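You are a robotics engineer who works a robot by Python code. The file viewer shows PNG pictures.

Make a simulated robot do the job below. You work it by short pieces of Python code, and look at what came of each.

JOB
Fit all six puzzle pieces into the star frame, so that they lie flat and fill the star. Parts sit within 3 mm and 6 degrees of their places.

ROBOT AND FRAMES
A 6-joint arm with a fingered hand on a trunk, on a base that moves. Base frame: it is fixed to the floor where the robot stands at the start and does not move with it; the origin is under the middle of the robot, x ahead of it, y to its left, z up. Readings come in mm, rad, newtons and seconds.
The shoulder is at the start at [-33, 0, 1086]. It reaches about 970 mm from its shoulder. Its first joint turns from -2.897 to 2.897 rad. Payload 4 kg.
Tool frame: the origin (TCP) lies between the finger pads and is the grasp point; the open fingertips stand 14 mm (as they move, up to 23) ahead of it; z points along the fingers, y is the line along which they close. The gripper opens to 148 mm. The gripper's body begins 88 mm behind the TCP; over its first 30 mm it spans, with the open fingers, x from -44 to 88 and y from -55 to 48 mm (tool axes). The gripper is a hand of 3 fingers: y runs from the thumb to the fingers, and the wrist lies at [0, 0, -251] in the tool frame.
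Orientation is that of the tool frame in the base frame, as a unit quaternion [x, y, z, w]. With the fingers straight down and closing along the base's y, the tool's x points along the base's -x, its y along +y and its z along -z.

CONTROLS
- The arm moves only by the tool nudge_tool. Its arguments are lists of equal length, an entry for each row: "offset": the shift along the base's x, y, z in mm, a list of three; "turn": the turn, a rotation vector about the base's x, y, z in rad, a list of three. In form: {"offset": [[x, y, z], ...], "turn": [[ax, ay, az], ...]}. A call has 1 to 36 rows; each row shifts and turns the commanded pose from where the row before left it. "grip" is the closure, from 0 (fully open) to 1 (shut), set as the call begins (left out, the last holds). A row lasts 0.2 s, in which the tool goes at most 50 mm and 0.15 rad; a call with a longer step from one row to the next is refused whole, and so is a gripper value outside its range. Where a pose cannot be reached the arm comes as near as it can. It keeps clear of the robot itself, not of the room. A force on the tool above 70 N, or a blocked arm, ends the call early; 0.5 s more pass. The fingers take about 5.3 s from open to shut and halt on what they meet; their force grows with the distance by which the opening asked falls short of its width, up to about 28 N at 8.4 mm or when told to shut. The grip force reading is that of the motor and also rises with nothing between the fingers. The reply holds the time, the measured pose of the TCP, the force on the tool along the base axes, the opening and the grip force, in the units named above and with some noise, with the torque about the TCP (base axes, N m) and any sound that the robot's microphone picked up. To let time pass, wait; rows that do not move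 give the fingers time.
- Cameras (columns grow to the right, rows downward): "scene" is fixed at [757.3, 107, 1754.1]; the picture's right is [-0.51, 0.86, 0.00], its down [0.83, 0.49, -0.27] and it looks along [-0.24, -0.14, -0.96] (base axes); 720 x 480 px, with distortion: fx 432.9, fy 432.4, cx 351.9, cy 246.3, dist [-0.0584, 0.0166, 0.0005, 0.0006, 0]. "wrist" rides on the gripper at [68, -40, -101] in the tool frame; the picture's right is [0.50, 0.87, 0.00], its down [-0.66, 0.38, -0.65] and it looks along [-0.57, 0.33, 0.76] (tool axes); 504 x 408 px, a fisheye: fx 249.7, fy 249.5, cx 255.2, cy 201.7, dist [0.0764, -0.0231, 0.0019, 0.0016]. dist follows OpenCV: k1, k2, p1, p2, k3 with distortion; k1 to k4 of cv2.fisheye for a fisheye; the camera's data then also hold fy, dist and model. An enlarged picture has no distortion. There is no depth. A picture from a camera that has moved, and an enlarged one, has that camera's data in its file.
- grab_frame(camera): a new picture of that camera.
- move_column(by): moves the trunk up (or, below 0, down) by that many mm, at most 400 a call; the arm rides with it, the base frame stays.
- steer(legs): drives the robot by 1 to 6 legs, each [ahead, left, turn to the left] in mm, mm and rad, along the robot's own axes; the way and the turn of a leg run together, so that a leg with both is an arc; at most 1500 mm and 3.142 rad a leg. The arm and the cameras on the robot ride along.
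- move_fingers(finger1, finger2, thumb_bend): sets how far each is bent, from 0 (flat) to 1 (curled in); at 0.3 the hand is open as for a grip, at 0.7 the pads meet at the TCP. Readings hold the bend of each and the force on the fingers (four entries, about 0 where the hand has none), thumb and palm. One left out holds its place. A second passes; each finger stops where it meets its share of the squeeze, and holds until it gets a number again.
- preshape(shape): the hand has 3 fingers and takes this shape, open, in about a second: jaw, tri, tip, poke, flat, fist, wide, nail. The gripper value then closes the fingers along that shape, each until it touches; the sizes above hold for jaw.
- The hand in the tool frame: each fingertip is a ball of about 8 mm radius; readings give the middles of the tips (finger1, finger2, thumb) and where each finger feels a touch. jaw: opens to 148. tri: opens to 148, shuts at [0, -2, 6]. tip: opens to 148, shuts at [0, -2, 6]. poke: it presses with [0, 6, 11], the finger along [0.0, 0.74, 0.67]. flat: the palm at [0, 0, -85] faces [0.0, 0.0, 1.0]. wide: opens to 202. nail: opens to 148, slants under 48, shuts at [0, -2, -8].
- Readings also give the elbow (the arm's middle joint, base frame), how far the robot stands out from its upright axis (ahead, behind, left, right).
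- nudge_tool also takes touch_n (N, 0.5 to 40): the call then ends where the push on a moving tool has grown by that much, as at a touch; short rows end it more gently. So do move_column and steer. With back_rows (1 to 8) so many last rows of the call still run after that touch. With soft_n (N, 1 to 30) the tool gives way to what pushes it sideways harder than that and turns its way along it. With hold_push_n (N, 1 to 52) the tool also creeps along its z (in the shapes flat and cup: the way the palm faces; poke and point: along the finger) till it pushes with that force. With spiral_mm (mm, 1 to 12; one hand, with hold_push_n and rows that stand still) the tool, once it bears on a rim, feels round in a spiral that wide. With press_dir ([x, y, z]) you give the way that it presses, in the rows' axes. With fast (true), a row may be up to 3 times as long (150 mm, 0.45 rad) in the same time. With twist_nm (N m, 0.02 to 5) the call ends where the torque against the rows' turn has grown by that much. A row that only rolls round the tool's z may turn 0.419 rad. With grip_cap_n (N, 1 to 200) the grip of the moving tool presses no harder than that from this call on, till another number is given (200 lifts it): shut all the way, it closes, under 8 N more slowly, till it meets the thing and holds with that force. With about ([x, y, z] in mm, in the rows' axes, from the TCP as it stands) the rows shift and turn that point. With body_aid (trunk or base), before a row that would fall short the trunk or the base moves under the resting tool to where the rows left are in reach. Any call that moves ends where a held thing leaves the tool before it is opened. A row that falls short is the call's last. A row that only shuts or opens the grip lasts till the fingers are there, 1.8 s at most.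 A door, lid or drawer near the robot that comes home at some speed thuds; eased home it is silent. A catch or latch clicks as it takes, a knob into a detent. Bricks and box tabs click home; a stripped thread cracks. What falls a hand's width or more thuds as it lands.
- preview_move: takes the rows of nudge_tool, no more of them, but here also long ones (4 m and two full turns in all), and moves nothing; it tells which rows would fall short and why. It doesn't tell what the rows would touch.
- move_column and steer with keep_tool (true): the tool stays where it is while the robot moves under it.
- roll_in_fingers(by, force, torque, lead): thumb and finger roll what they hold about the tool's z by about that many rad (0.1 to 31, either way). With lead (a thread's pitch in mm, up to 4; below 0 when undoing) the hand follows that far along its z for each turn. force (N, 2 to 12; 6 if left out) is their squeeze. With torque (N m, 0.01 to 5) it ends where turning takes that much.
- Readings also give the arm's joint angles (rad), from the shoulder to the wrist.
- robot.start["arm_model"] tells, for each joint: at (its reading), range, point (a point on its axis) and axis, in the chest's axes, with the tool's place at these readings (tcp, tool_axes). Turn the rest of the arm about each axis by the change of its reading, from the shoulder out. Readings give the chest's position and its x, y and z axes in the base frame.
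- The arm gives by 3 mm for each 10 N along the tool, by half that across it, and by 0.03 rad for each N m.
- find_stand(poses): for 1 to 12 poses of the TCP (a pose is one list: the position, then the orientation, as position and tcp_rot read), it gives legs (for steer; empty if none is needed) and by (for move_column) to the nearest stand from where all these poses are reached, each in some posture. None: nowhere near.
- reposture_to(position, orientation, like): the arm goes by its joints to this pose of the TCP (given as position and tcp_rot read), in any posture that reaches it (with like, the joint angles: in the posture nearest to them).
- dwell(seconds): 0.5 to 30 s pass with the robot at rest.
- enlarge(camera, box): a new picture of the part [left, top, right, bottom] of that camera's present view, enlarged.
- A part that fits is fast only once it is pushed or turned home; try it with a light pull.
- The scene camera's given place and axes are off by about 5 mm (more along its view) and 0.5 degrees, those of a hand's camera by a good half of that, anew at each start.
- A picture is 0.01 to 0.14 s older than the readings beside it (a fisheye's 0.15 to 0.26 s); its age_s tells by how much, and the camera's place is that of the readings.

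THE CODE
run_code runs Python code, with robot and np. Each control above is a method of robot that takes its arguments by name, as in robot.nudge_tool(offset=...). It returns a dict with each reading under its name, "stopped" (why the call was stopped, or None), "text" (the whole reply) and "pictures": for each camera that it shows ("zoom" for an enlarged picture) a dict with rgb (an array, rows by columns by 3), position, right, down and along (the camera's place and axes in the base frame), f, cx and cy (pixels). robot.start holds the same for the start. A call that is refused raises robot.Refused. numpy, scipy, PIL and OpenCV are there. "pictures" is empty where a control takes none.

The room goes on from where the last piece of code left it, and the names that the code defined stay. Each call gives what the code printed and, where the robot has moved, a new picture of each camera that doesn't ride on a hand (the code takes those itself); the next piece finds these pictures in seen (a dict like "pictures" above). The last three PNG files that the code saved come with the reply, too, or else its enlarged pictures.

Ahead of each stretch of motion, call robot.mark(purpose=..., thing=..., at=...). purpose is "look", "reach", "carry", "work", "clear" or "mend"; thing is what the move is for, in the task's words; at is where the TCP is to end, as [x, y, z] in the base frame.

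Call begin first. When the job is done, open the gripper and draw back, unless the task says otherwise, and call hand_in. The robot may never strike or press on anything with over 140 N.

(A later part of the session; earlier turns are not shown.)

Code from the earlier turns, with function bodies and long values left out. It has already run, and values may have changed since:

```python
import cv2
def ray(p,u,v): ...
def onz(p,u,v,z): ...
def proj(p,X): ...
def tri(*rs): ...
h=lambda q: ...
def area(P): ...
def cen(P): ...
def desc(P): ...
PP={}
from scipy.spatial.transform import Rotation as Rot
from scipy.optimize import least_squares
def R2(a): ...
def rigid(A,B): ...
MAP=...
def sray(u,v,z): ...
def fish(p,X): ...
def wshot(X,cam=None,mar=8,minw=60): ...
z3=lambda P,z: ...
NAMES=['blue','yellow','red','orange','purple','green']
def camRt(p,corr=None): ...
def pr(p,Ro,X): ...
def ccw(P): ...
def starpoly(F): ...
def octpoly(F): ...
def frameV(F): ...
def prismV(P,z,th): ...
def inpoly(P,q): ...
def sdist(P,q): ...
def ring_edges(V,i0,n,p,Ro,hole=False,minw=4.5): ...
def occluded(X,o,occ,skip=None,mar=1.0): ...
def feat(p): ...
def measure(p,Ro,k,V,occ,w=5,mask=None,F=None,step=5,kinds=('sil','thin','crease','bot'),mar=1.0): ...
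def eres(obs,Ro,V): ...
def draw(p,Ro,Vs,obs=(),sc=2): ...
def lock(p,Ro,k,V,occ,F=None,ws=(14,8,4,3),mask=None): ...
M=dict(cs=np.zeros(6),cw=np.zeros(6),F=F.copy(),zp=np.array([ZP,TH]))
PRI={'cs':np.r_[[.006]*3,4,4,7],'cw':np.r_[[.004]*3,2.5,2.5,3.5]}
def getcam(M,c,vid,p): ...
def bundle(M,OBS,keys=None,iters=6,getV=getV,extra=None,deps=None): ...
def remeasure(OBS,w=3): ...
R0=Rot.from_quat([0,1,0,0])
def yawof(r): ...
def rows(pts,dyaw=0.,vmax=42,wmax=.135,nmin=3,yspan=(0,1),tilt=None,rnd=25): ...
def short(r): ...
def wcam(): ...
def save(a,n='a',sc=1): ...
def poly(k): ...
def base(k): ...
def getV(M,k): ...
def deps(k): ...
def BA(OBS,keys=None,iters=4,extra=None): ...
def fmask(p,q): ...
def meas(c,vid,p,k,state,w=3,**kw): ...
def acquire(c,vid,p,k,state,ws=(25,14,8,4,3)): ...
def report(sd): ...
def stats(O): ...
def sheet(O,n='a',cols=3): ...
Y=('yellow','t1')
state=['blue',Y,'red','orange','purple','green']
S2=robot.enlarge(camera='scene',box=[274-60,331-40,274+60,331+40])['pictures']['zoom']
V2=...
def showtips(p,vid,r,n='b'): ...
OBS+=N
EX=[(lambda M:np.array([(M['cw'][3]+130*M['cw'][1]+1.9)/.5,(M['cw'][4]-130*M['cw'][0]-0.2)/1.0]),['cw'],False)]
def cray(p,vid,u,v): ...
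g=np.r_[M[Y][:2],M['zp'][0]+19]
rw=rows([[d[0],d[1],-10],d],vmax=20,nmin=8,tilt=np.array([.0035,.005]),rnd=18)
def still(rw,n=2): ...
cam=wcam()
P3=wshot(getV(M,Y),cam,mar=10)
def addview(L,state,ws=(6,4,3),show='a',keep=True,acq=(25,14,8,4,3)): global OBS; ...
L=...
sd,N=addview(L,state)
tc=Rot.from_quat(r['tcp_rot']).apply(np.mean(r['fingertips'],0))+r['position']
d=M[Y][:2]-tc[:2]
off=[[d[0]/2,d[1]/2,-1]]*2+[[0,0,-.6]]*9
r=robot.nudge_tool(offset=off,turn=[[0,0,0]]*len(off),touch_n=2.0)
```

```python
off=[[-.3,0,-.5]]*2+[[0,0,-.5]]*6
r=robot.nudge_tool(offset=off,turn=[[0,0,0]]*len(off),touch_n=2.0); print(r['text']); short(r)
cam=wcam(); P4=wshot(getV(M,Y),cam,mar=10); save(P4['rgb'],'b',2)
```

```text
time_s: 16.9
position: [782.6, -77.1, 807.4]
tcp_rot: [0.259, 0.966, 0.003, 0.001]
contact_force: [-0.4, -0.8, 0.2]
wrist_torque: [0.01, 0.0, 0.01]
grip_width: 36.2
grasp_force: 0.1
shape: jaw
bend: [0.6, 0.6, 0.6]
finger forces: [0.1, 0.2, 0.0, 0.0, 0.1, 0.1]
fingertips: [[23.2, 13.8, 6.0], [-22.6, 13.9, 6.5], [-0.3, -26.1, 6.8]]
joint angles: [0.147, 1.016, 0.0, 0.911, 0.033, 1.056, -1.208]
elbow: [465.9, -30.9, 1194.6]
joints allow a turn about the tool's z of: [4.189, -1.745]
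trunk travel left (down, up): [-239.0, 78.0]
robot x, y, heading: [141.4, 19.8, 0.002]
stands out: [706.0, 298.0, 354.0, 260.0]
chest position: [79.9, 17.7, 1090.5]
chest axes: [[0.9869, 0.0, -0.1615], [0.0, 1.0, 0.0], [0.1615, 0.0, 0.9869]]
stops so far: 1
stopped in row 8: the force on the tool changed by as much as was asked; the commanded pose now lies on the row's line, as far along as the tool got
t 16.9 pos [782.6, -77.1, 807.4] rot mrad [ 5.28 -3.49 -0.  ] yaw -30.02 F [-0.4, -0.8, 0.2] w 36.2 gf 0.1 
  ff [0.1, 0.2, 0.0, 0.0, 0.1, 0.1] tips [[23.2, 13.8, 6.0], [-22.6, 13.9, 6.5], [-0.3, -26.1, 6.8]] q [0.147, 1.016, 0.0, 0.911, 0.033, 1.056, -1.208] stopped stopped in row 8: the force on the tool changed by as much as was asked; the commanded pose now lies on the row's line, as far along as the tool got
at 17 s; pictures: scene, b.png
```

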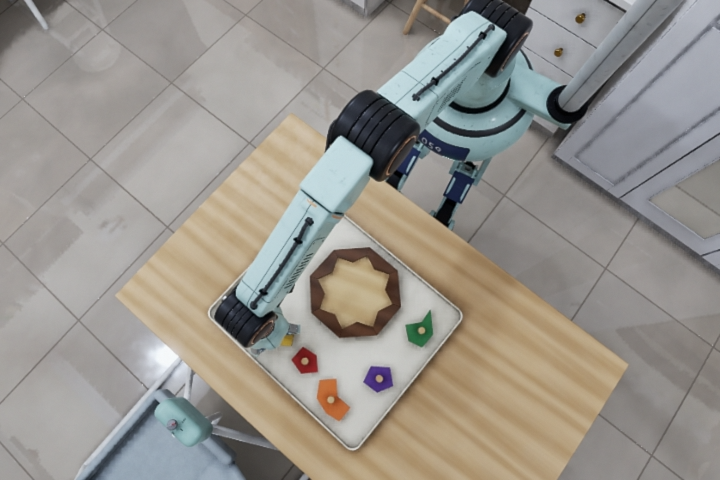

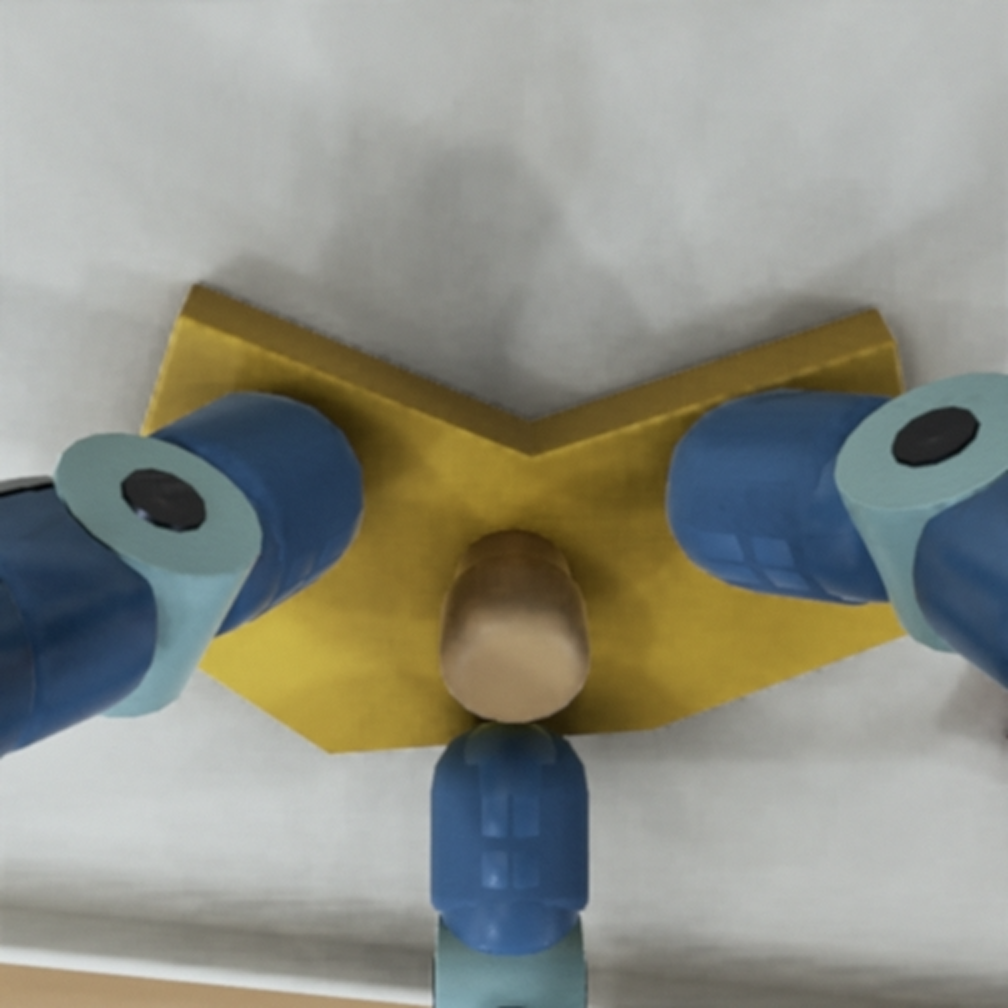

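```python
EX.append((lambda M:np.array([(M['zp'][0]-793.1)/.4]),['zp'],False))
sd,N=addview([('w',4,P4,Y)],state,show=None); report(sd)
off=[[0,-.3,.8],[0,-.2,.7]]+[[0,0,0]]*8
r=robot.nudge_tool(offset=off,turn=[[0,0,0]]*len(off),grip=1.0,grip_cap_n=10); print(r['text']); short(r)
cam=wcam(); P5=wshot(getV(M,Y),cam,mar=10); save(P5['rgb'],'b',2)
```

```text
w 4 ('yellow', 't1') 208 edges 9 sd 0.14 mean 0.01
cs [ 0.34 -4.03 -6.93 -0.49  5.38 -2.78] +- [1.64 1.38 1.84 1.54 1.91 1.44]
cw [-0.45  0.64  0.82 -1.97 -0.4   6.19] +- [0.76 1.38 1.52 0.51 0.78 0.94]
F [ 616.65   27.76  798.37 -122.74   88.22   67.58  107.93    5.61] +- [1.3  0.69 0.4  0.11 0.14 0.1  0.16 0.07]
zp [793.23   7.23] +- [0.39 0.04]
('v', 0) [-0.07  0.05 -1.73  0.38 -0.74 -1.2 ] +- [0.81 0.83 0.7  0.67 0.41 0.59]
('v', 1) [ 0.87 -0.43  0.46  0.02  0.21  0.1 ] +- [0.74 0.73 0.67 0.44 0.32 0.44]
('yellow', 't1') [784.2  -78.    -0.69] +- [1.11 0.56 0.11]
('v', 2) [ 0.18 -0.8   1.01 -0.21 -0.39 -0.1 ] +- [0.75 0.72 0.67 0.29 0.27 0.29]
('v', 3) [-1.2   1.11 -1.19 -0.27  0.33 -0.2 ] +- [0.76 0.72 0.66 0.3  0.27 0.3 ]
('v', 4) [ 0.22  0.17  0.08  0.35 -0.22  0.45] +- [1.08 1.1  0.98 0.31 0.29 0.31]
time_s: 20.2
position: [781.7, -78.4, 808.1]
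tcp_rot: [0.259, 0.966, 0.002, 0.001]
contact_force: [-0.2, -0.2, 0.1]
mean force: [-0.24, -0.08, 0.04]
wrist_torque: [0.0, 0.0, -0.01]
grip_width: 12.0
grasp_force: 9.9
shape: jaw
bend: [0.68, 0.68, 0.66]
finger forces: [8.2, 8.4, 0.0, 0.0, 7.8, 0.0]
fingertips: [[11.4, 5.9, 4.2], [-11.0, 5.9, 4.5], [-0.7, -13.3, 5.3]]
touch: [[6.1, 3.3, 6.0], [-6.8, 3.6, 5.7], [-0.3, -6.9, 5.8]]
joint angles: [0.147, 1.011, 0.0, 0.916, 0.033, 1.054, -1.208]
elbow: [465.2, -30.5, 1197.0]
joints allow a turn about the tool's z of: [4.189, -1.745]
trunk travel left (down, up): [-239.0, 78.0]
robot x, y, heading: [141.4, 19.8, 0.002]
stands out: [696.0, 298.0, 354.0, 260.0]
chest position: [79.9, 17.7, 1090.5]
chest axes: [[0.9869, 0.0, -0.1615], [0.0, 1.0, 0.0], [0.1615, 0.0, 0.9869]]
stops so far: 1
t 20.2 pos [781.7, -78.4, 808.1] rot mrad [ 3.35 -2.97 -0.  ] yaw -30.02 F [-0.2, -0.2, 0.1] w 12.0 gf 9.9 
  ff [8.2, 8.4, 0.0, 0.0, 7.8, 0.0] tips [[11.4, 5.9, 4.2], [-11.0, 5.9, 4.5], [-0.7, -13.3, 5.3]] q [0.147, 1.011, 0.0, 0.916, 0.033, 1.054, -1.208] stopped None
at 20 s; pictures: scene, b.png
```

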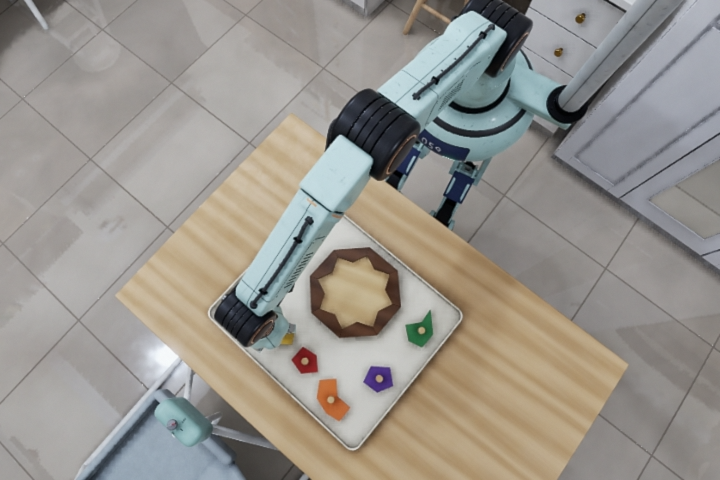

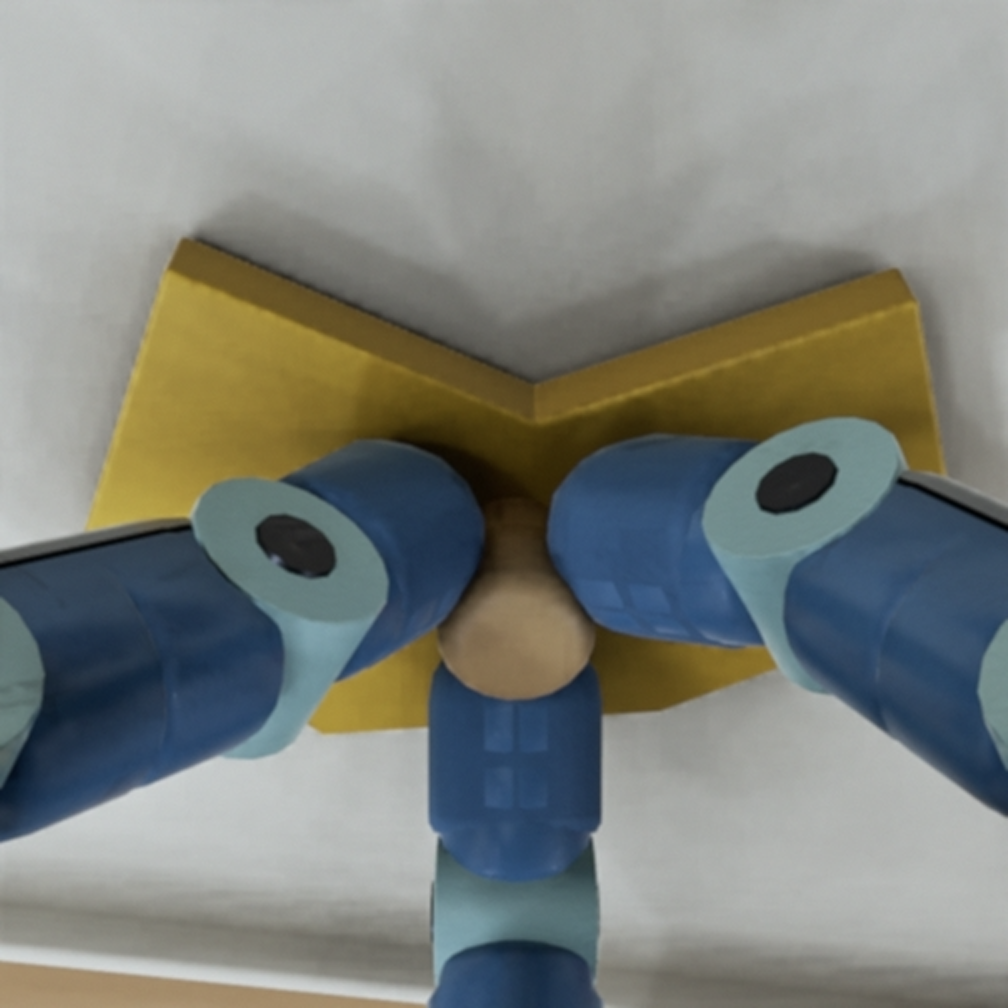

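```python
lib5=r'''
def loc(k): P=poly(k); return P-cen(P)
def placed(k,q): return loc(k)@R2(q[2]).T+q[:2]
# mating edges: (piece, edge index) with a star edge or another piece's edge
WALL=[(k,i,m[i]) for k,m in MAP.items() for i in m if m.get((i+1)%len(PP[k]))==m[i]+1]
PAIR=[('blue',4,'yellow',5),('yellow',3,'red',0),('red',3,'orange',6),('orange',4,'green',4),('green',2,'blue',0),
      ('blue',5,'purple',0),('yellow',4,'purple',1),('red',4,'purple',2),('orange',5,'purple',3),('green',3,'purple',4)]
def seg(P,i): return P[[i,(i+1)%len(P)]]
def outd(S,q):
    e=S[1]-S[0]; n=np.array([-e[1],e[0]])/np.linalg.norm(e); return (q-S[0])@n
def gaps(Q,F):
    S=starpoly(F); G={}
    for k,i,j in WALL:
        if k in Q: G[(k,'wall%d'%j)]=-outd(seg(S,j),seg(Q[k],i))
    for a,i,b,j in PAIR:
        if a in Q and b in Q: G[(a,b)]=outd(seg(Q[a],i),seg(Q[b],j))
    return G
def layout(F,fixed={},free=None):
    S=starpoly(F); q={}
    for k,m in MAP.items():
        th,t=rigid(loc(k)[list(m)],S[[j%16 for j in m.values()]]); q[k]=np.r_[t,th]
    q['purple']=np.r_[F[:2],F[3]-np.radians(-125)]
    free=free or [k for k in NAMES if k not in fixed]
    def f(x):
        Q={k:placed(k,v) for k,v in fixed.items()}; Q.update({k:placed(k,x[3*i:3*i+3]) for i,k in enumerate(free)})
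        return np.concatenate(list(gaps(Q,F).values()))
    x=least_squares(lambda x:f(x)-1,np.concatenate([q[k] for k in free])).x
    x=least_squares(lambda x:np.exp(-2*f(x)),x).x
    return {k:x[3*i:3*i+3] for i,k in enumerate(free)}
def pgaps(G): print('   '+'; '.join('%s-%s %.2f %.2f'%(*k,*v) for k,v in G.items()))
'''
exec(lib5)
LAY=layout(M['F']); 
for k,v in LAY.items(): print(k,v*[1,1,57.296])
pgaps(gaps({k:placed(k,v) for k,v in LAY.items()},M['F']))
H=('yellow','h5'); M[H]=np.r_[M[Y]+[-2,0,0],M['zp'][0]+.5,0,0]
state[1]=H
sd,N=addview([('w',5,P5,H)],state); report({H:sd[H]})
```

```text
blue [570.25   5.49  97.58]
yellow [585.86  69.91 -53.56]
red [644.43  72.08 -24.85]
orange [ 668.31   18.86 -158.21]
purple [617.22  27.5    2.58]
green [620.1  -25.15  17.62]
   blue-wall0 1.10 0.98; blue-wall1 0.72 1.22; blue-wall2 0.96 0.99; yellow-wall3 0.88 0.72; yellow-wall4 1.04 0.95; yellow-wall5 0.91 0.82; yellow-wall6 0.74 0.90; red-wall7 0.94 0.99; red-wall8 0.84 1.04; orange-wall9 0.80 0.83; orange-wall10 0.97 1.02; orange-wall11 0.81 1.16; orange-wall12 0.71 0.80; green-wall13 0.97 0.99; green-wall14 1.02 0.94; green-wall15 1.05 0.96; blue-yellow 1.02 0.91; yellow-red 1.07 0.71; red-orange 0.89 0.80; orange-green 1.05 1.05; green-blue 0.96 0.86; blue-purple 0.84 0.91; yellow-purple 0.83 0.90; red-purple 0.97 0.97; orange-purple 0.88 0.81; green-purple 0.94 0.94
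   w 5 ('yellow', 'h5') 223 edges 8 sd 0.17 mean -0.01
('yellow', 'h5') [779.94 -78.28  -0.88 794.31   0.5   -0.01] +- [1.19 0.71 0.18 0.7  0.34 0.16]
at 20 s; pictures: a.png
```

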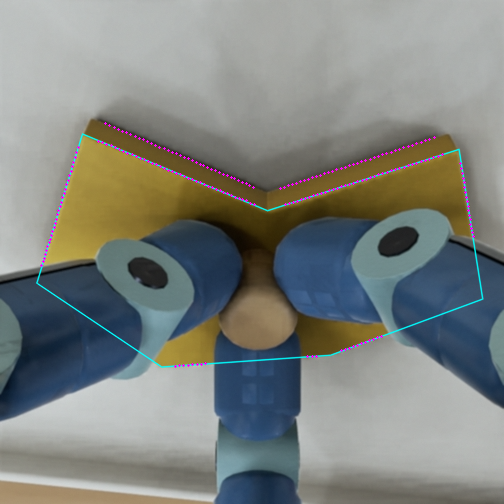

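```python
lib6=r'''
def zin(): return M['F'][2]-M['F'][7]+M['zp'][1]
def tiltof(r): return (Rot.from_quat(r['tcp_rot'])*R0.inv()*Rot.from_rotvec([0,0,-yawof(r)])).as_rotvec()
def ride(q,cam0,cam1):
    "pose of a held piece after the hand has moved"
    Ra,oa=camRt(cam0,M['cw']);Rb,ob=camRt(cam1,M['cw']);D=Rb@Ra.T
    t=D@(q[[0,1,3]]-oa)+ob; R=Rot.from_matrix(D)*Rot.from_rotvec([q[4],q[5],0])*Rot.from_rotvec([0,0,q[2]])
    zz=R.apply([0,0,1]); tl=np.cross([0,0,1],zz); yw=(Rot.from_rotvec(tl).inv()*R).as_rotvec()[2]
    return np.r_[t[:2],yw,t[2],tl[:2]]
wrap=lambda a:(a+np.pi)%(2*np.pi)-np.pi
VID=[5]
def cur(k): return [s for s in state if base(s)==k][0]
def setcur(s): state[[base(x) for x in state].index(base(s))]=s
def tiles(cam,k):
    V=getV(M,cur(k))
    return [wshot(V,cam,mar=14)]+[robot.enlarge(camera='wrist',box=b)['pictures']['zoom'] for b in ([85,5,265,185],[245,5,425,185],[110,160,270,320],[245,160,405,320])]
def look(k,newpose=True,others=True,show='a'):
    "measure the held piece, the frame and the placed pieces from where the hand stands"
    global cam,OBS,LASTN
    c1=wcam(); VID[0]+=1; v=VID[0]
    old=cur(k); new=(k,'h%d'%v); M[new]=ride(M[old],cam,c1) if newpose else M[old].copy(); setcur(new); cam=c1
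    T=tiles(cam,k); ks=['frame']+([s for s in state if isinstance(s,tuple) and s[1].startswith('i')] if others else [])
    L=[('w',v,T[0],new)]+[('w',v,p,s) for p in T for s in ks]
    M[('v',v)]=np.zeros(6)
    for w_ in (14,9,6,4):
        N=[(*l,meas(*l,state,w_,kinds=('sil','thin') if w_>9 else ('sil','thin','crease','bot'))) for l in L]; BA(N,keys=[('v',v),new],iters=4,extra=[(lambda M:M[new][4:]/.02,[new],False)])
    N=[(*l,meas(*l,state,3)) for l in L]; N=[n for n in N if len(n[4])>=6]
    OBS=OBS+N; sd=BA(OBS,extra=EX,iters=3); stats(N); report({s:sd[s] for s in ['cw','F','zp',('v',v),new]+ks[1:]})
    if show: sheet(N,show)
    LASTN=N
    return M[new]
def status(k):
    fx={base(s):M[s] for s in state if isinstance(s,tuple) and s[1].startswith('i') and base(s)!=k}
    Q={a:placed(a,v) for a,v in fx.items()}; V=getV(M,cur(k)); Q[k]=V[len(V)//2:,:2]
    pgaps({a:b for a,b in gaps(Q,M['F']).items() if k in a})
    t=layout(M['F'],fx)[k]; t0=layout(M['F'])[k]; q=M[cur(k)]
    e=np.r_[t[:2]-cen(Q[k]),wrap(t[2]-q[2])]
    print('target',t*[1,1,57.296],'nominal',t0*[1,1,57.296],'to go',e*[1,1,57.296],'height over seat',V[len(V)//2:,2]-(M['F'][2]-M['F'][7]))
    return e
def carry(k,dyaw=None,up=34,hover=10):
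    global r
    fx={base(s):M[s] for s in state if isinstance(s,tuple) and s[1].startswith('i')}
    t=layout(M['F'],fx)[k]; q=M[cur(k)]; dy=wrap(t[2]-q[2]); p=np.array(r['position'])
    goal=np.r_[t[:2]+R2(dy)@(p[:2]-q[:2]),zin()+hover+p[2]-q[3]]; d=goal-p
    rw=still(rows([[0,0,up],[d[0],d[1],up],d],dy,vmax=36,yspan=(.12,.9),rnd=14,nmin=10),3)
    pv=robot.preview_move(**rw)['text'].split('\n')[0]; print(pv,len(rw['offset']),goal); assert 'every row' in pv
    robot.mark(purpose='carry',thing=k+' puzzle piece',at=(goal-[0,0,hover]).tolist())
    r=robot.nudge_tool(**rw); short(r)
'''
exec(lib6)
carry('yellow')
look('yellow'); e=status('yellow'); save(cam['rgb'],'b',2)
```

```text
every row is in reach 15 [586.84  68.43 823.78]
t 23.3 pos [585.8, 68.8, 823.2] rot mrad [ 4.51 -3.95 -0.  ] yaw -82.46 F [0.2, 0.5, -0.4] w 12.1 gf 10.1 
  ff [8.0, 8.4, 0.0, 0.0, 8.8, 0.1] tips [[11.4, 5.9, 4.2], [-11.0, 5.9, 4.5], [-0.7, -13.3, 5.3]] q [-0.101, 0.529, 0.0, 1.911, -0.023, 0.538, -0.012] stopped None
   w 6 ('yellow', 'h6') 205 edges 8 sd 0.21 mean -0.02
   w 6 frame 153 edges 11 sd 0.43 mean -0.0
   w 6 frame 79 edges 5 sd 0.49 mean 0.02
   w 6 frame 72 edges 4 sd 0.3 mean -0.08
   w 6 frame 170 edges 11 sd 0.18 mean 0.06
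   w 6 frame 159 edges 11 sd 0.34 mean -0.05
cw [-0.99  1.39  0.23 -2.27 -1.1   5.34] +- [0.66 1.05 1.12 0.41 0.45 0.59]
F [ 615.48   27.21  798.43 -122.66   88.23   67.56  107.91    5.66] +- [0.56 0.46 0.39 0.08 0.12 0.09 0.13 0.05]
zp [793.3    7.23] +- [0.39 0.03]
('v', 6) [-1.24 -0.18  1.47  0.08  0.14 -0.58] +- [0.74 0.75 0.69 0.46 0.36 0.32]
('yellow', 'h6') [584.34  67.99 -54.48 810.12   0.48  -0.52] +- [0.59 0.5  0.18 0.41 0.25 0.3 ]
   yellow-wall3 0.03 0.48; yellow-wall4 1.61 2.01; yellow-wall5 1.50 2.04; yellow-wall6 1.76 2.42
target [584.62  69.32 -53.55] nominal [584.62  69.32 -53.55] to go [0.22 1.26 0.93] height over seat [ 9.79 10.17 10.6  10.71 10.3   9.82  9.56]
at 23 s; pictures: scene, a.png, b.png
```

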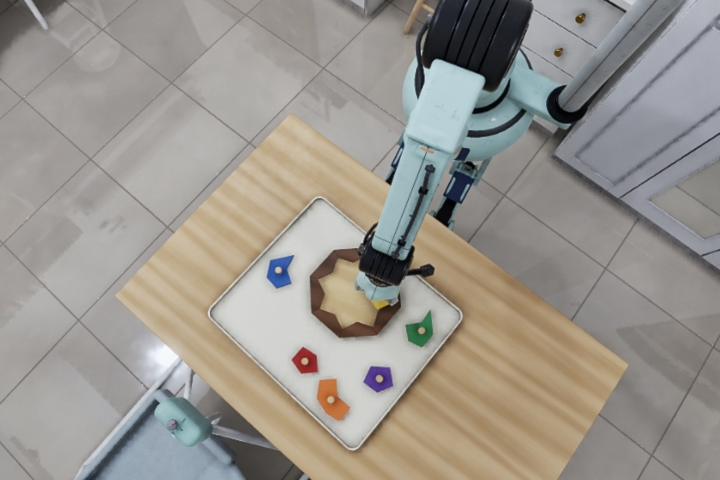

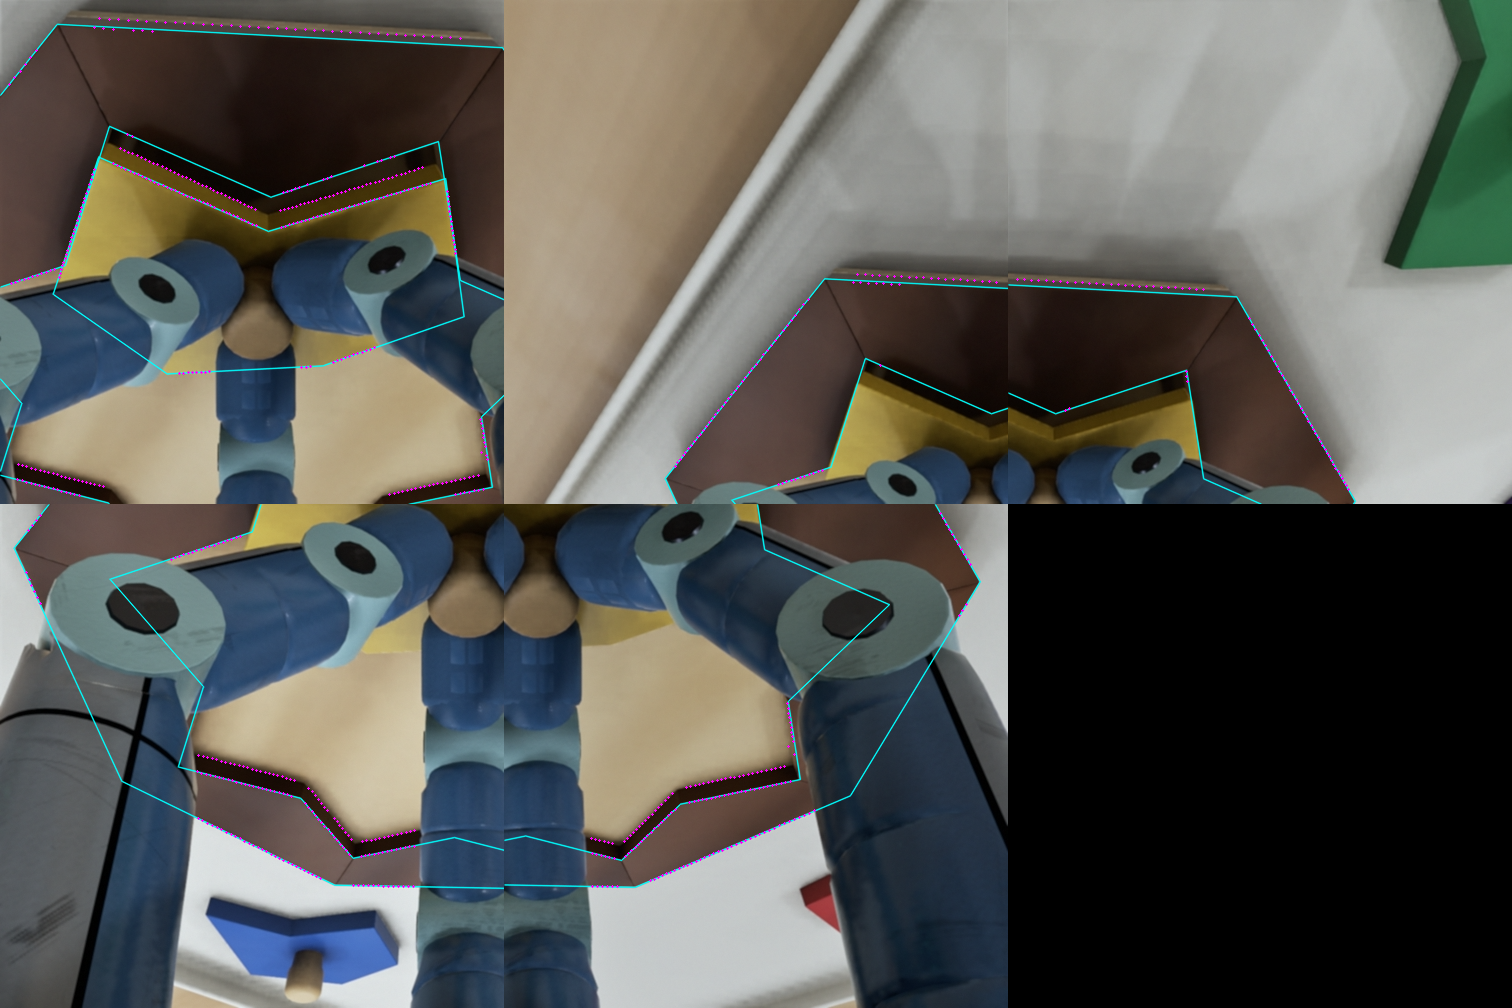

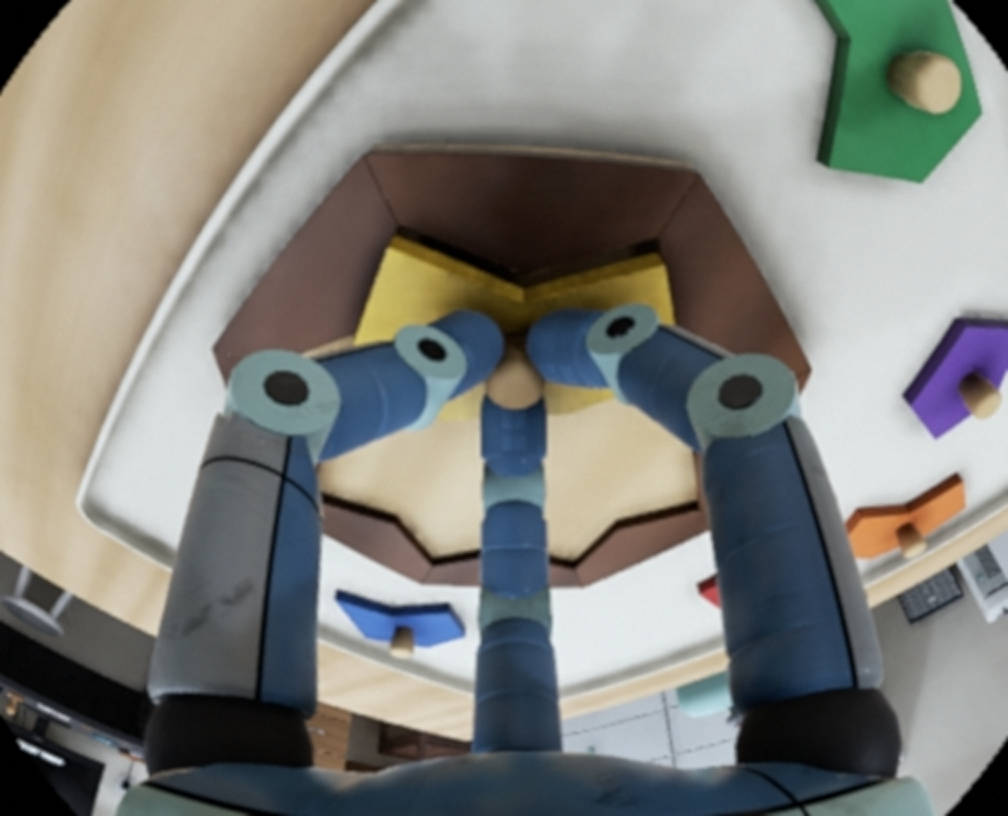

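```python
def step(e,dz,n=3,tail=2,**kw):
    global r
    off=[[e[0]/n,e[1]/n,dz/n]]*n+[[0,0,0]]*tail; tn=[[0,0,e[2]/n]]*n+[[0,0,0]]*tail
    p=np.array(r['position']); r=robot.nudge_tool(offset=off,turn=tn,**kw); short(r); print('  asked',np.r_[e[:2],dz],'moved',r['position']-p)
step(e,-3.3)
look('yellow'); e=status('yellow')
```

```text
t 24.4 pos [587.8, 69.6, 820.1] rot mrad [ 4.53 -3.93 -0.  ] yaw -81.81 F [-0.4, -0.7, 0.5] w 12.1 gf 10.5 
  ff [8.1, 8.3, 0.0, 0.0, 8.8, 0.0] tips [[11.4, 5.9, 4.2], [-11.0, 5.9, 4.5], [-0.7, -13.3, 5.3]] q [-0.103, 0.536, 0.0, 1.908, -0.023, 0.532, -0.019] stopped None
  asked [ 0.22  1.26 -3.3 ] moved [ 2.   0.8 -3.1]
   w 7 ('yellow', 'h7') 203 edges 8 sd 0.18 mean -0.01
   w 7 frame 115 edges 10 sd 0.52 mean -0.01
   w 7 frame 74 edges 4 sd 0.41 mean -0.05
   w 7 frame 65 edges 2 sd 0.09 mean -0.0
   w 7 frame 170 edges 11 sd 0.18 mean 0.06
   w 7 frame 156 edges 12 sd 0.33 mean -0.07
cw [-1.34  1.24  0.09 -2.27 -1.1   5.23] +- [0.6  0.99 1.07 0.38 0.41 0.55]
F [ 615.45   27.21  798.42 -122.66   88.26   67.56  107.92    5.69] +- [0.46 0.4  0.39 0.07 0.11 0.08 0.13 0.04]
zp [793.29   7.23] +- [0.38 0.03]
('v', 7) [-1.08 -0.31 -0.5  -0.    0.21 -0.33] +- [0.71 0.73 0.66 0.35 0.3  0.26]
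('yellow', 'h7') [585.29  68.45 -53.96 807.23   0.55  -0.54] +- [0.49 0.45 0.18 0.41 0.26 0.3 ]
   yellow-wall3 1.28 1.43; yellow-wall4 1.74 1.77; yellow-wall5 2.00 2.25; yellow-wall6 0.95 1.28
target [584.59  69.32 -53.55] nominal [584.59  69.32 -53.55] to go [-0.77  0.79  0.41] height over seat [6.91 7.32 7.8  7.89 7.45 6.92 6.65]
at 24 s; pictures: scene, a.png
```

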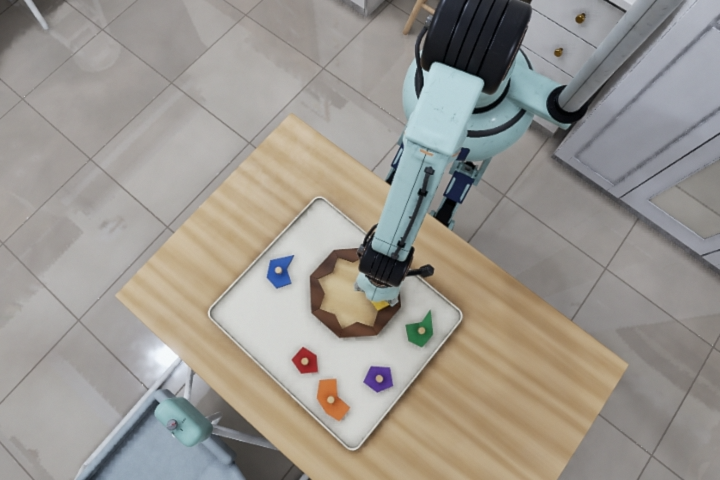

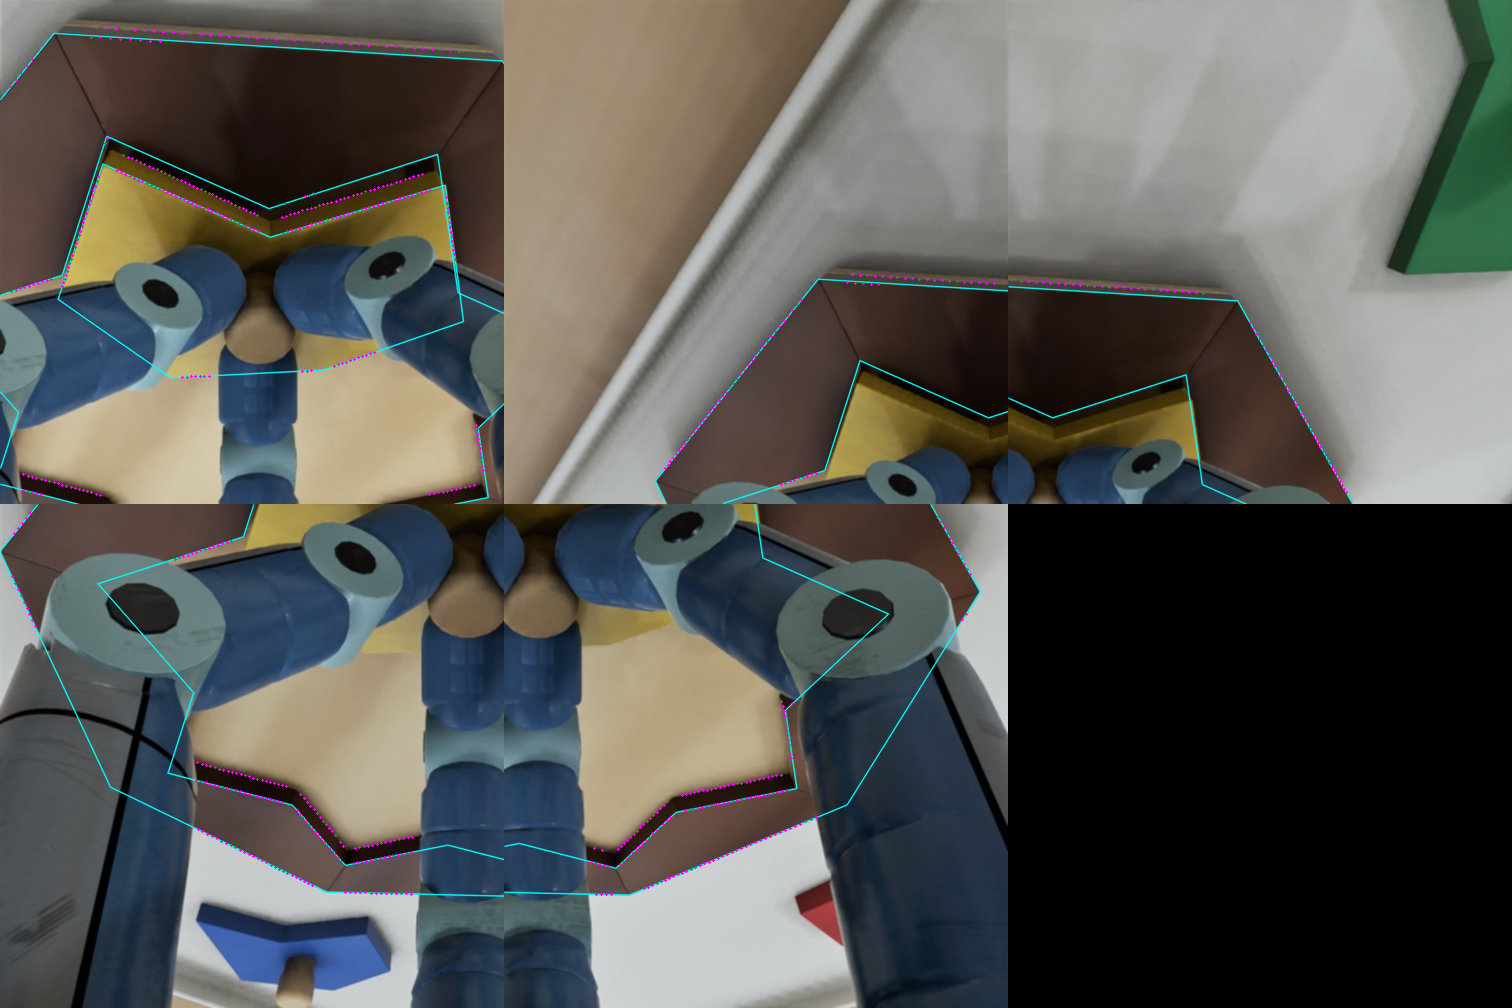

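```python
def seat(k,e,out=0.4,early=False):
    global r
    V=getV(M,cur(k)); hgt=V[len(V)//2:,2].mean()-(M['F'][2]-M['F'][7])
    u=M[cur(k)][:2]-M['F'][:2]; u=u/np.linalg.norm(u); d=e[:2]+out*u
    n=5; dz=-(hgt-1.0)/n; wts=[.5,.5,0,0,0] if early else [0,0,1/3,1/3,1/3]
    off=[[d[0]*w_,d[1]*w_,dz] for w_ in wts]+[[0,0,-.5]]*7
    tn=[[0,0,e[2]*w_] for w_ in [.5,.5,0,0,0]]+[[0,0,0]]*7
    p=np.array(r['position']); r=robot.nudge_tool(offset=off,turn=tn,touch_n=2.5); short(r); print('  asked',d,-hgt,'moved',r['position']-p)
seat('yellow',e)
look('yellow'); e=status('yellow')
```

```text
t 26.3 pos [586.1, 69.8, 813.1] rot mrad [ 3.03 -2.61 -0.  ] yaw -81.4 F [-0.4, 0.7, 1.2] w 12.1 gf 9.7 
  ff [8.0, 8.7, 0.1, 0.0, 8.7, 0.0] tips [[11.4, 5.9, 4.2], [-11.0, 5.9, 4.5], [-0.7, -13.3, 5.3]] q [-0.105, 0.55, 0.0, 1.908, -0.026, 0.518, -0.023] stopped stopped in row 7: the force on the tool changed by as much as was asked; the commanded pose now lies on the row's line, as far along as the tool got
  asked [-1.01  1.12] -7.275993552902264 moved [-1.7  0.2 -7. ]
   w 8 ('yellow', 'h8') 122 edges 6 sd 0.11 mean -0.0
   w 8 frame 102 edges 6 sd 1.26 mean 0.6
   w 8 frame 91 edges 4 sd 0.99 mean 0.52
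   w 8 frame 63 edges 3 sd 0.48 mean -0.08
   w 8 frame 149 edges 10 sd 0.31 mean 0.05
   w 8 frame 168 edges 13 sd 0.4 mean -0.05
cw [-1.7   1.4   0.21 -2.06 -1.15  5.07] +- [0.55 0.96 1.04 0.37 0.4  0.53]
F [ 615.19   27.54  798.41 -122.64   88.3    67.59  107.99    5.71] +- [0.42 0.38 0.39 0.07 0.11 0.08 0.13 0.04]
zp [793.29   7.23] +- [0.38 0.03]
('v', 8) [-1.79  0.11  1.81  0.56  0.7   0.61] +- [0.7  0.71 0.66 0.29 0.26 0.23]
('yellow', 'h8') [584.34  70.28 -53.02 800.34  -0.22  -0.19] +- [0.45 0.42 0.18 0.41 0.26 0.3 ]
   yellow-wall3 1.24 0.80; yellow-wall4 0.90 0.33; yellow-wall5 0.54 0.21; yellow-wall6 0.36 0.11
target [584.3   69.66 -53.54] nominal [584.3   69.66 -53.54] to go [-0.06 -0.59 -0.52] height over seat [0.25 0.33 0.28 0.46 0.53 0.54 0.41]
at 26 s; pictures: scene, a.png
```

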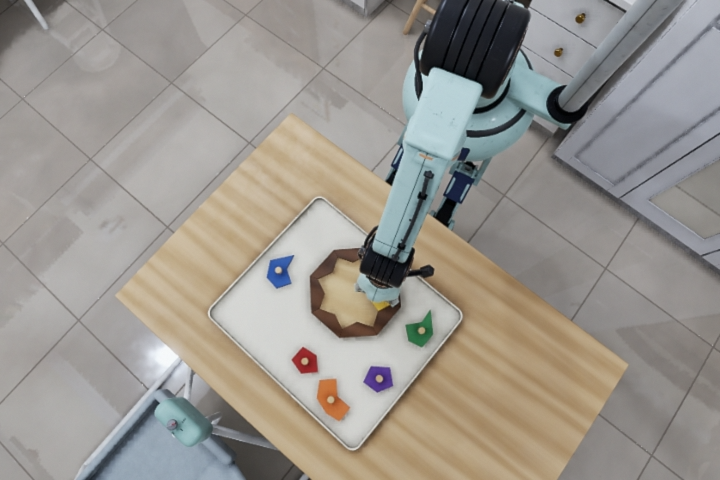

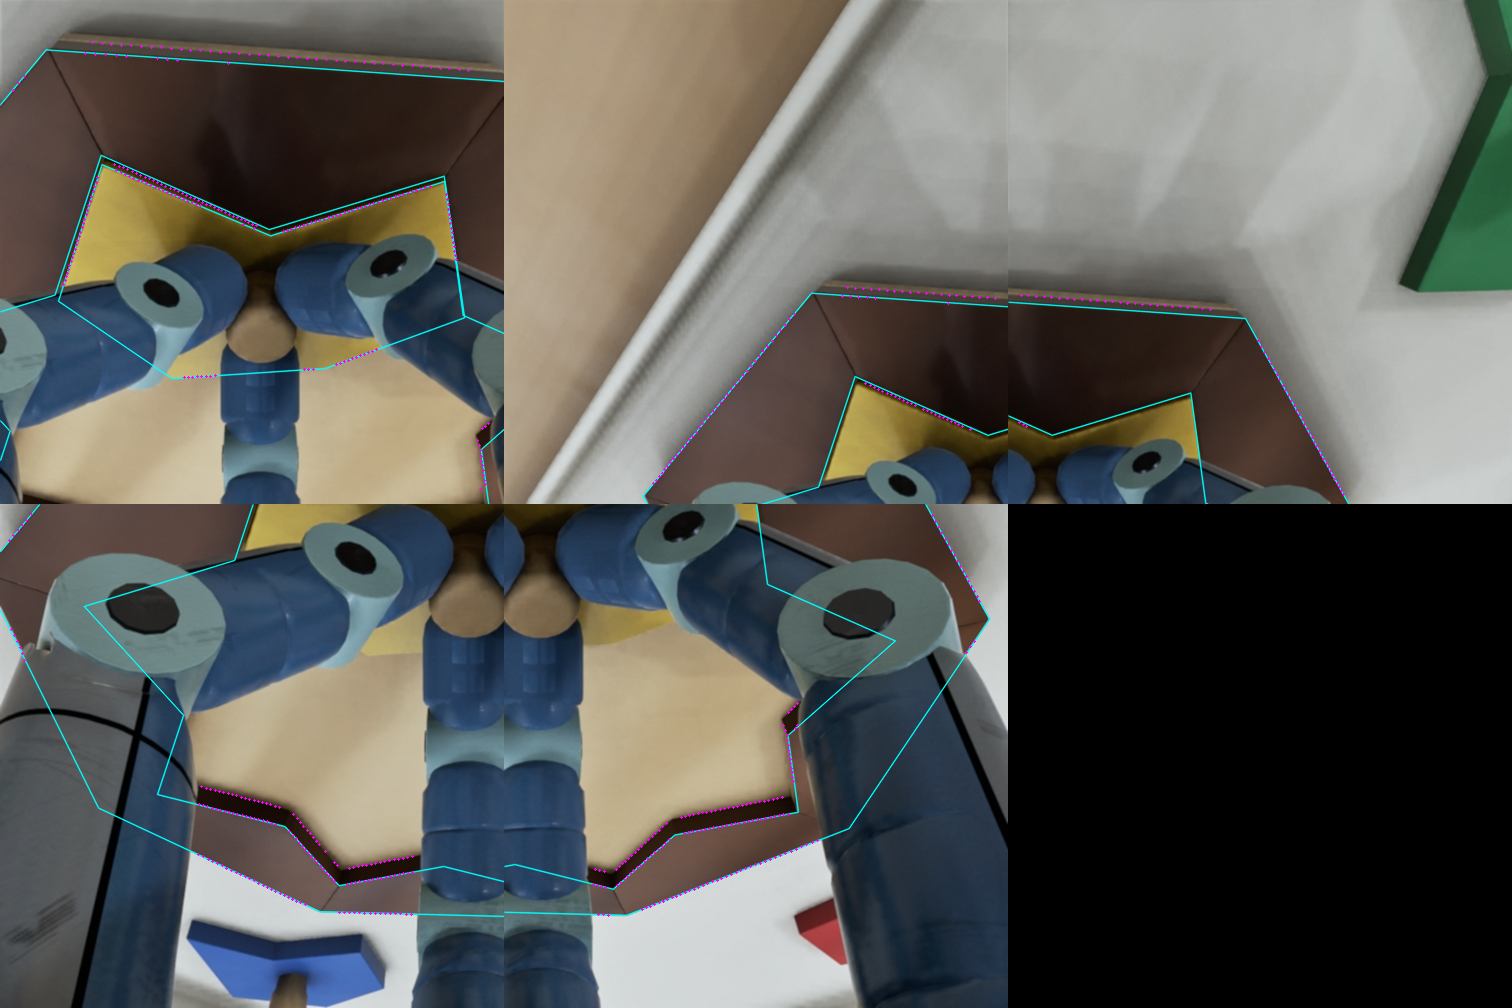

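```python
lib7=r'''
def dropwalls(ob,ks):
    js=[j for k,i,j in WALL if k in ks]
    return ob[~((ob[:,0]<32)&np.isin(ob[:,0]%16,js))]
def meas(c,vid,p,k,state,w=3,**kw):
    occ={base(s):getV(M,s) for s in state}
    ob=measure(p,getcam(M,c,vid,p),base(k),getV(M,k),occ,w=w,F=M['F'],mask=fmask if c=='w' else None,**kw)
    if base(k)=='frame': ob=dropwalls(ob,[a for a,V in occ.items() if np.linalg.norm(V[:,:2].mean(0)-M['F'][:2])<80])
    return ob
def release(k,grip=0.80):
    global r,cam
    robot.mark(purpose='clear',thing=k+' puzzle piece',at=(np.array(r['position'])+[0,0,30]).tolist())
    r=robot.nudge_tool(offset=[[0,0,0]]*3,turn=[[0,0,0]]*3,grip=grip); short(r)
    s=(k,'i%d'%VID[0]); M[s]=M[cur(k)][:3].copy(); setcur(s)
    survey([s])
def survey(focus,show='a',extra_tiles=True):
    "measure resting pieces and the frame from where the hand stands"
    global cam,OBS,LASTN
    cam=wcam(); VID[0]+=1; v=VID[0]; M[('v',v)]=np.zeros(6)
    T=tiles(cam,base(focus[0])); ks=['frame']+[s for s in state if isinstance(s,tuple) and s[1].startswith('i')]
    L=[('w',v,p,s) for p in T for s in ks]
    for w_ in (9,6,4):
        N=[(*l,meas(*l,state,w_)) for l in L]; BA(N,keys=[('v',v)]+focus,iters=4)
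    N=[(*l,meas(*l,state,3)) for l in L]; N=[n for n in N if len(n[4])>=6]
    OBS=OBS+N; sd=BA(OBS,extra=EX,iters=3); stats(N); report({s:sd[s] for s in ['F',('v',v)]+ks[1:]}); LASTN=N
    if show: sheet(N,show)
    pgaps(gaps({base(s):placed(base(s),M[s]) for s in ks[1:]},M['F']))
def where(k):
    s=cur(k); return cen(poly(k)) if isinstance(s,str) else M[s][:2]
def approach(k,dyaw=0.,up=30,grip=None,**kw):
    global r
    g=np.r_[where(k),M['zp'][0]+38]; d=g-r['position']
    rw=still(rows([[0,0,up],[d[0],d[1],up],d],dyaw,vmax=40,yspan=(.15,.95),rnd=12,nmin=8),3)
    pv=robot.preview_move(**rw)['text'].split('\n')[0]; print(pv,len(rw['offset']),g); assert 'every row' in pv
    robot.mark(purpose='reach',thing=k+' puzzle piece',at=(g-[0,0,23]).tolist())
    if grip is not None: kw['grip']=grip
    r=robot.nudge_tool(**rw,**kw); short(r)
def spot(k,show='b'):
    "measure a piece on the tray from just above it"
    global cam,OBS
    cam=wcam(); VID[0]+=1; v=VID[0]; M[('v',v)]=np.zeros(6); s=cur(k)
    L=[('w',v,wshot(getV(M,s),cam,mar=14),s)]
    N=[(*l,acquire(*l,state,(14,8,4,3))) for l in L]
    for w_ in (6,4,3):
        BA(N,keys=[('v',v)]); N=[(*l,meas(*l,state,w_)) for l in L]
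    stats(N); print('view corr',M[('v',v)]*np.r_[[1000]*3,1,1,1]); sheet(N,show)
    ok=len(N[0][4])>100 and np.abs(M[('v',v)][3:]).max()<2.5
    if ok: OBS=OBS+N; BA(OBS,extra=EX,iters=2)
    print('ok',ok,where(k)); return ok
'''
exec(lib7)
OBS=[(c,v,p,k,dropwalls(ob,['yellow']) if (k=='frame' and c=='w' and v>=6) else ob) for c,v,p,k,ob in OBS]
release('yellow')
approach('blue'); spot('blue'); save(cam['rgb'],'c',2)
```

```text
t 28.0 pos [586.3, 69.8, 813.2] rot mrad [ 3.03 -2.61 -0.  ] yaw -81.4 F [-0.4, 0.3, 0.0] w 31.1 gf 0.0 
  ff [0.0, 0.0, 0.1, 0.1, 0.2, 0.0] tips [[20.0, 11.5, 5.6], [-19.1, 10.2, 4.9], [0.4, -23.2, 5.6]] q [-0.105, 0.55, 0.0, 1.908, -0.024, 0.518, -0.024] stopped None
   w 9 frame 76 edges 7 sd 0.63 mean -0.07
   w 9 ('yellow', 'i8') 131 edges 7 sd 0.23 mean -0.23
   w 9 frame 62 edges 3 sd 0.44 mean 0.11
   w 9 ('yellow', 'i8') 33 edges 2 sd 0.39 mean -0.39
   w 9 frame 53 edges 2 sd 0.1 mean 0.02
   w 9 ('yellow', 'i8') 38 edges 3 sd 0.14 mean -0.29
   w 9 frame 184 edges 11 sd 0.17 mean 0.02
   w 9 ('yellow', 'i8') 21 edges 2 sd 0.22 mean -0.58
   w 9 frame 179 edges 13 sd 0.38 mean -0.02
   w 9 ('yellow', 'i8') 30 edges 2 sd 0.14 mean -0.31
F [ 615.16   27.84  798.46 -122.64   88.36   67.62  108.02    5.69] +- [0.4  0.36 0.39 0.07 0.11 0.08 0.12 0.03]
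('v', 9) [-0.61  0.68  1.17  0.42  0.66  0.49] +- [0.68 0.69 0.63 0.26 0.24 0.21]
('yellow', 'i8') [584.41  70.27 -53.1 ] +- [0.42 0.4  0.13]
   yellow-wall3 1.15 0.73; yellow-wall4 1.13 0.60; yellow-wall5 0.73 0.45; yellow-wall6 0.49 0.30
every row is in reach 13 [ 664.09 -143.8   831.26]
t 30.8 pos [665.9, -140.6, 832.1] rot mrad [ 3.03 -2.61 -0.  ] yaw -81.4 F [0.3, 0.8, -0.4] w 31.5 gf 0.0 
  ff [0.0, 0.1, 0.0, 0.1, 0.1, 0.0] tips [[20.5, 10.8, 5.4], [-20.2, 11.4, 5.3], [0.4, -23.2, 5.6]] q [0.29, 0.705, 0.0, 1.501, 0.073, 0.78, -0.487] stopped None
   w 10 blue 228 edges 8 sd 0.38 mean -0.11
view corr [ 1.37 -0.3   1.17  0.12 -0.56  0.27]
ok True [ 664.06 -143.85]
at 31 s; pictures: scene, a.png, b.png, c.png
```

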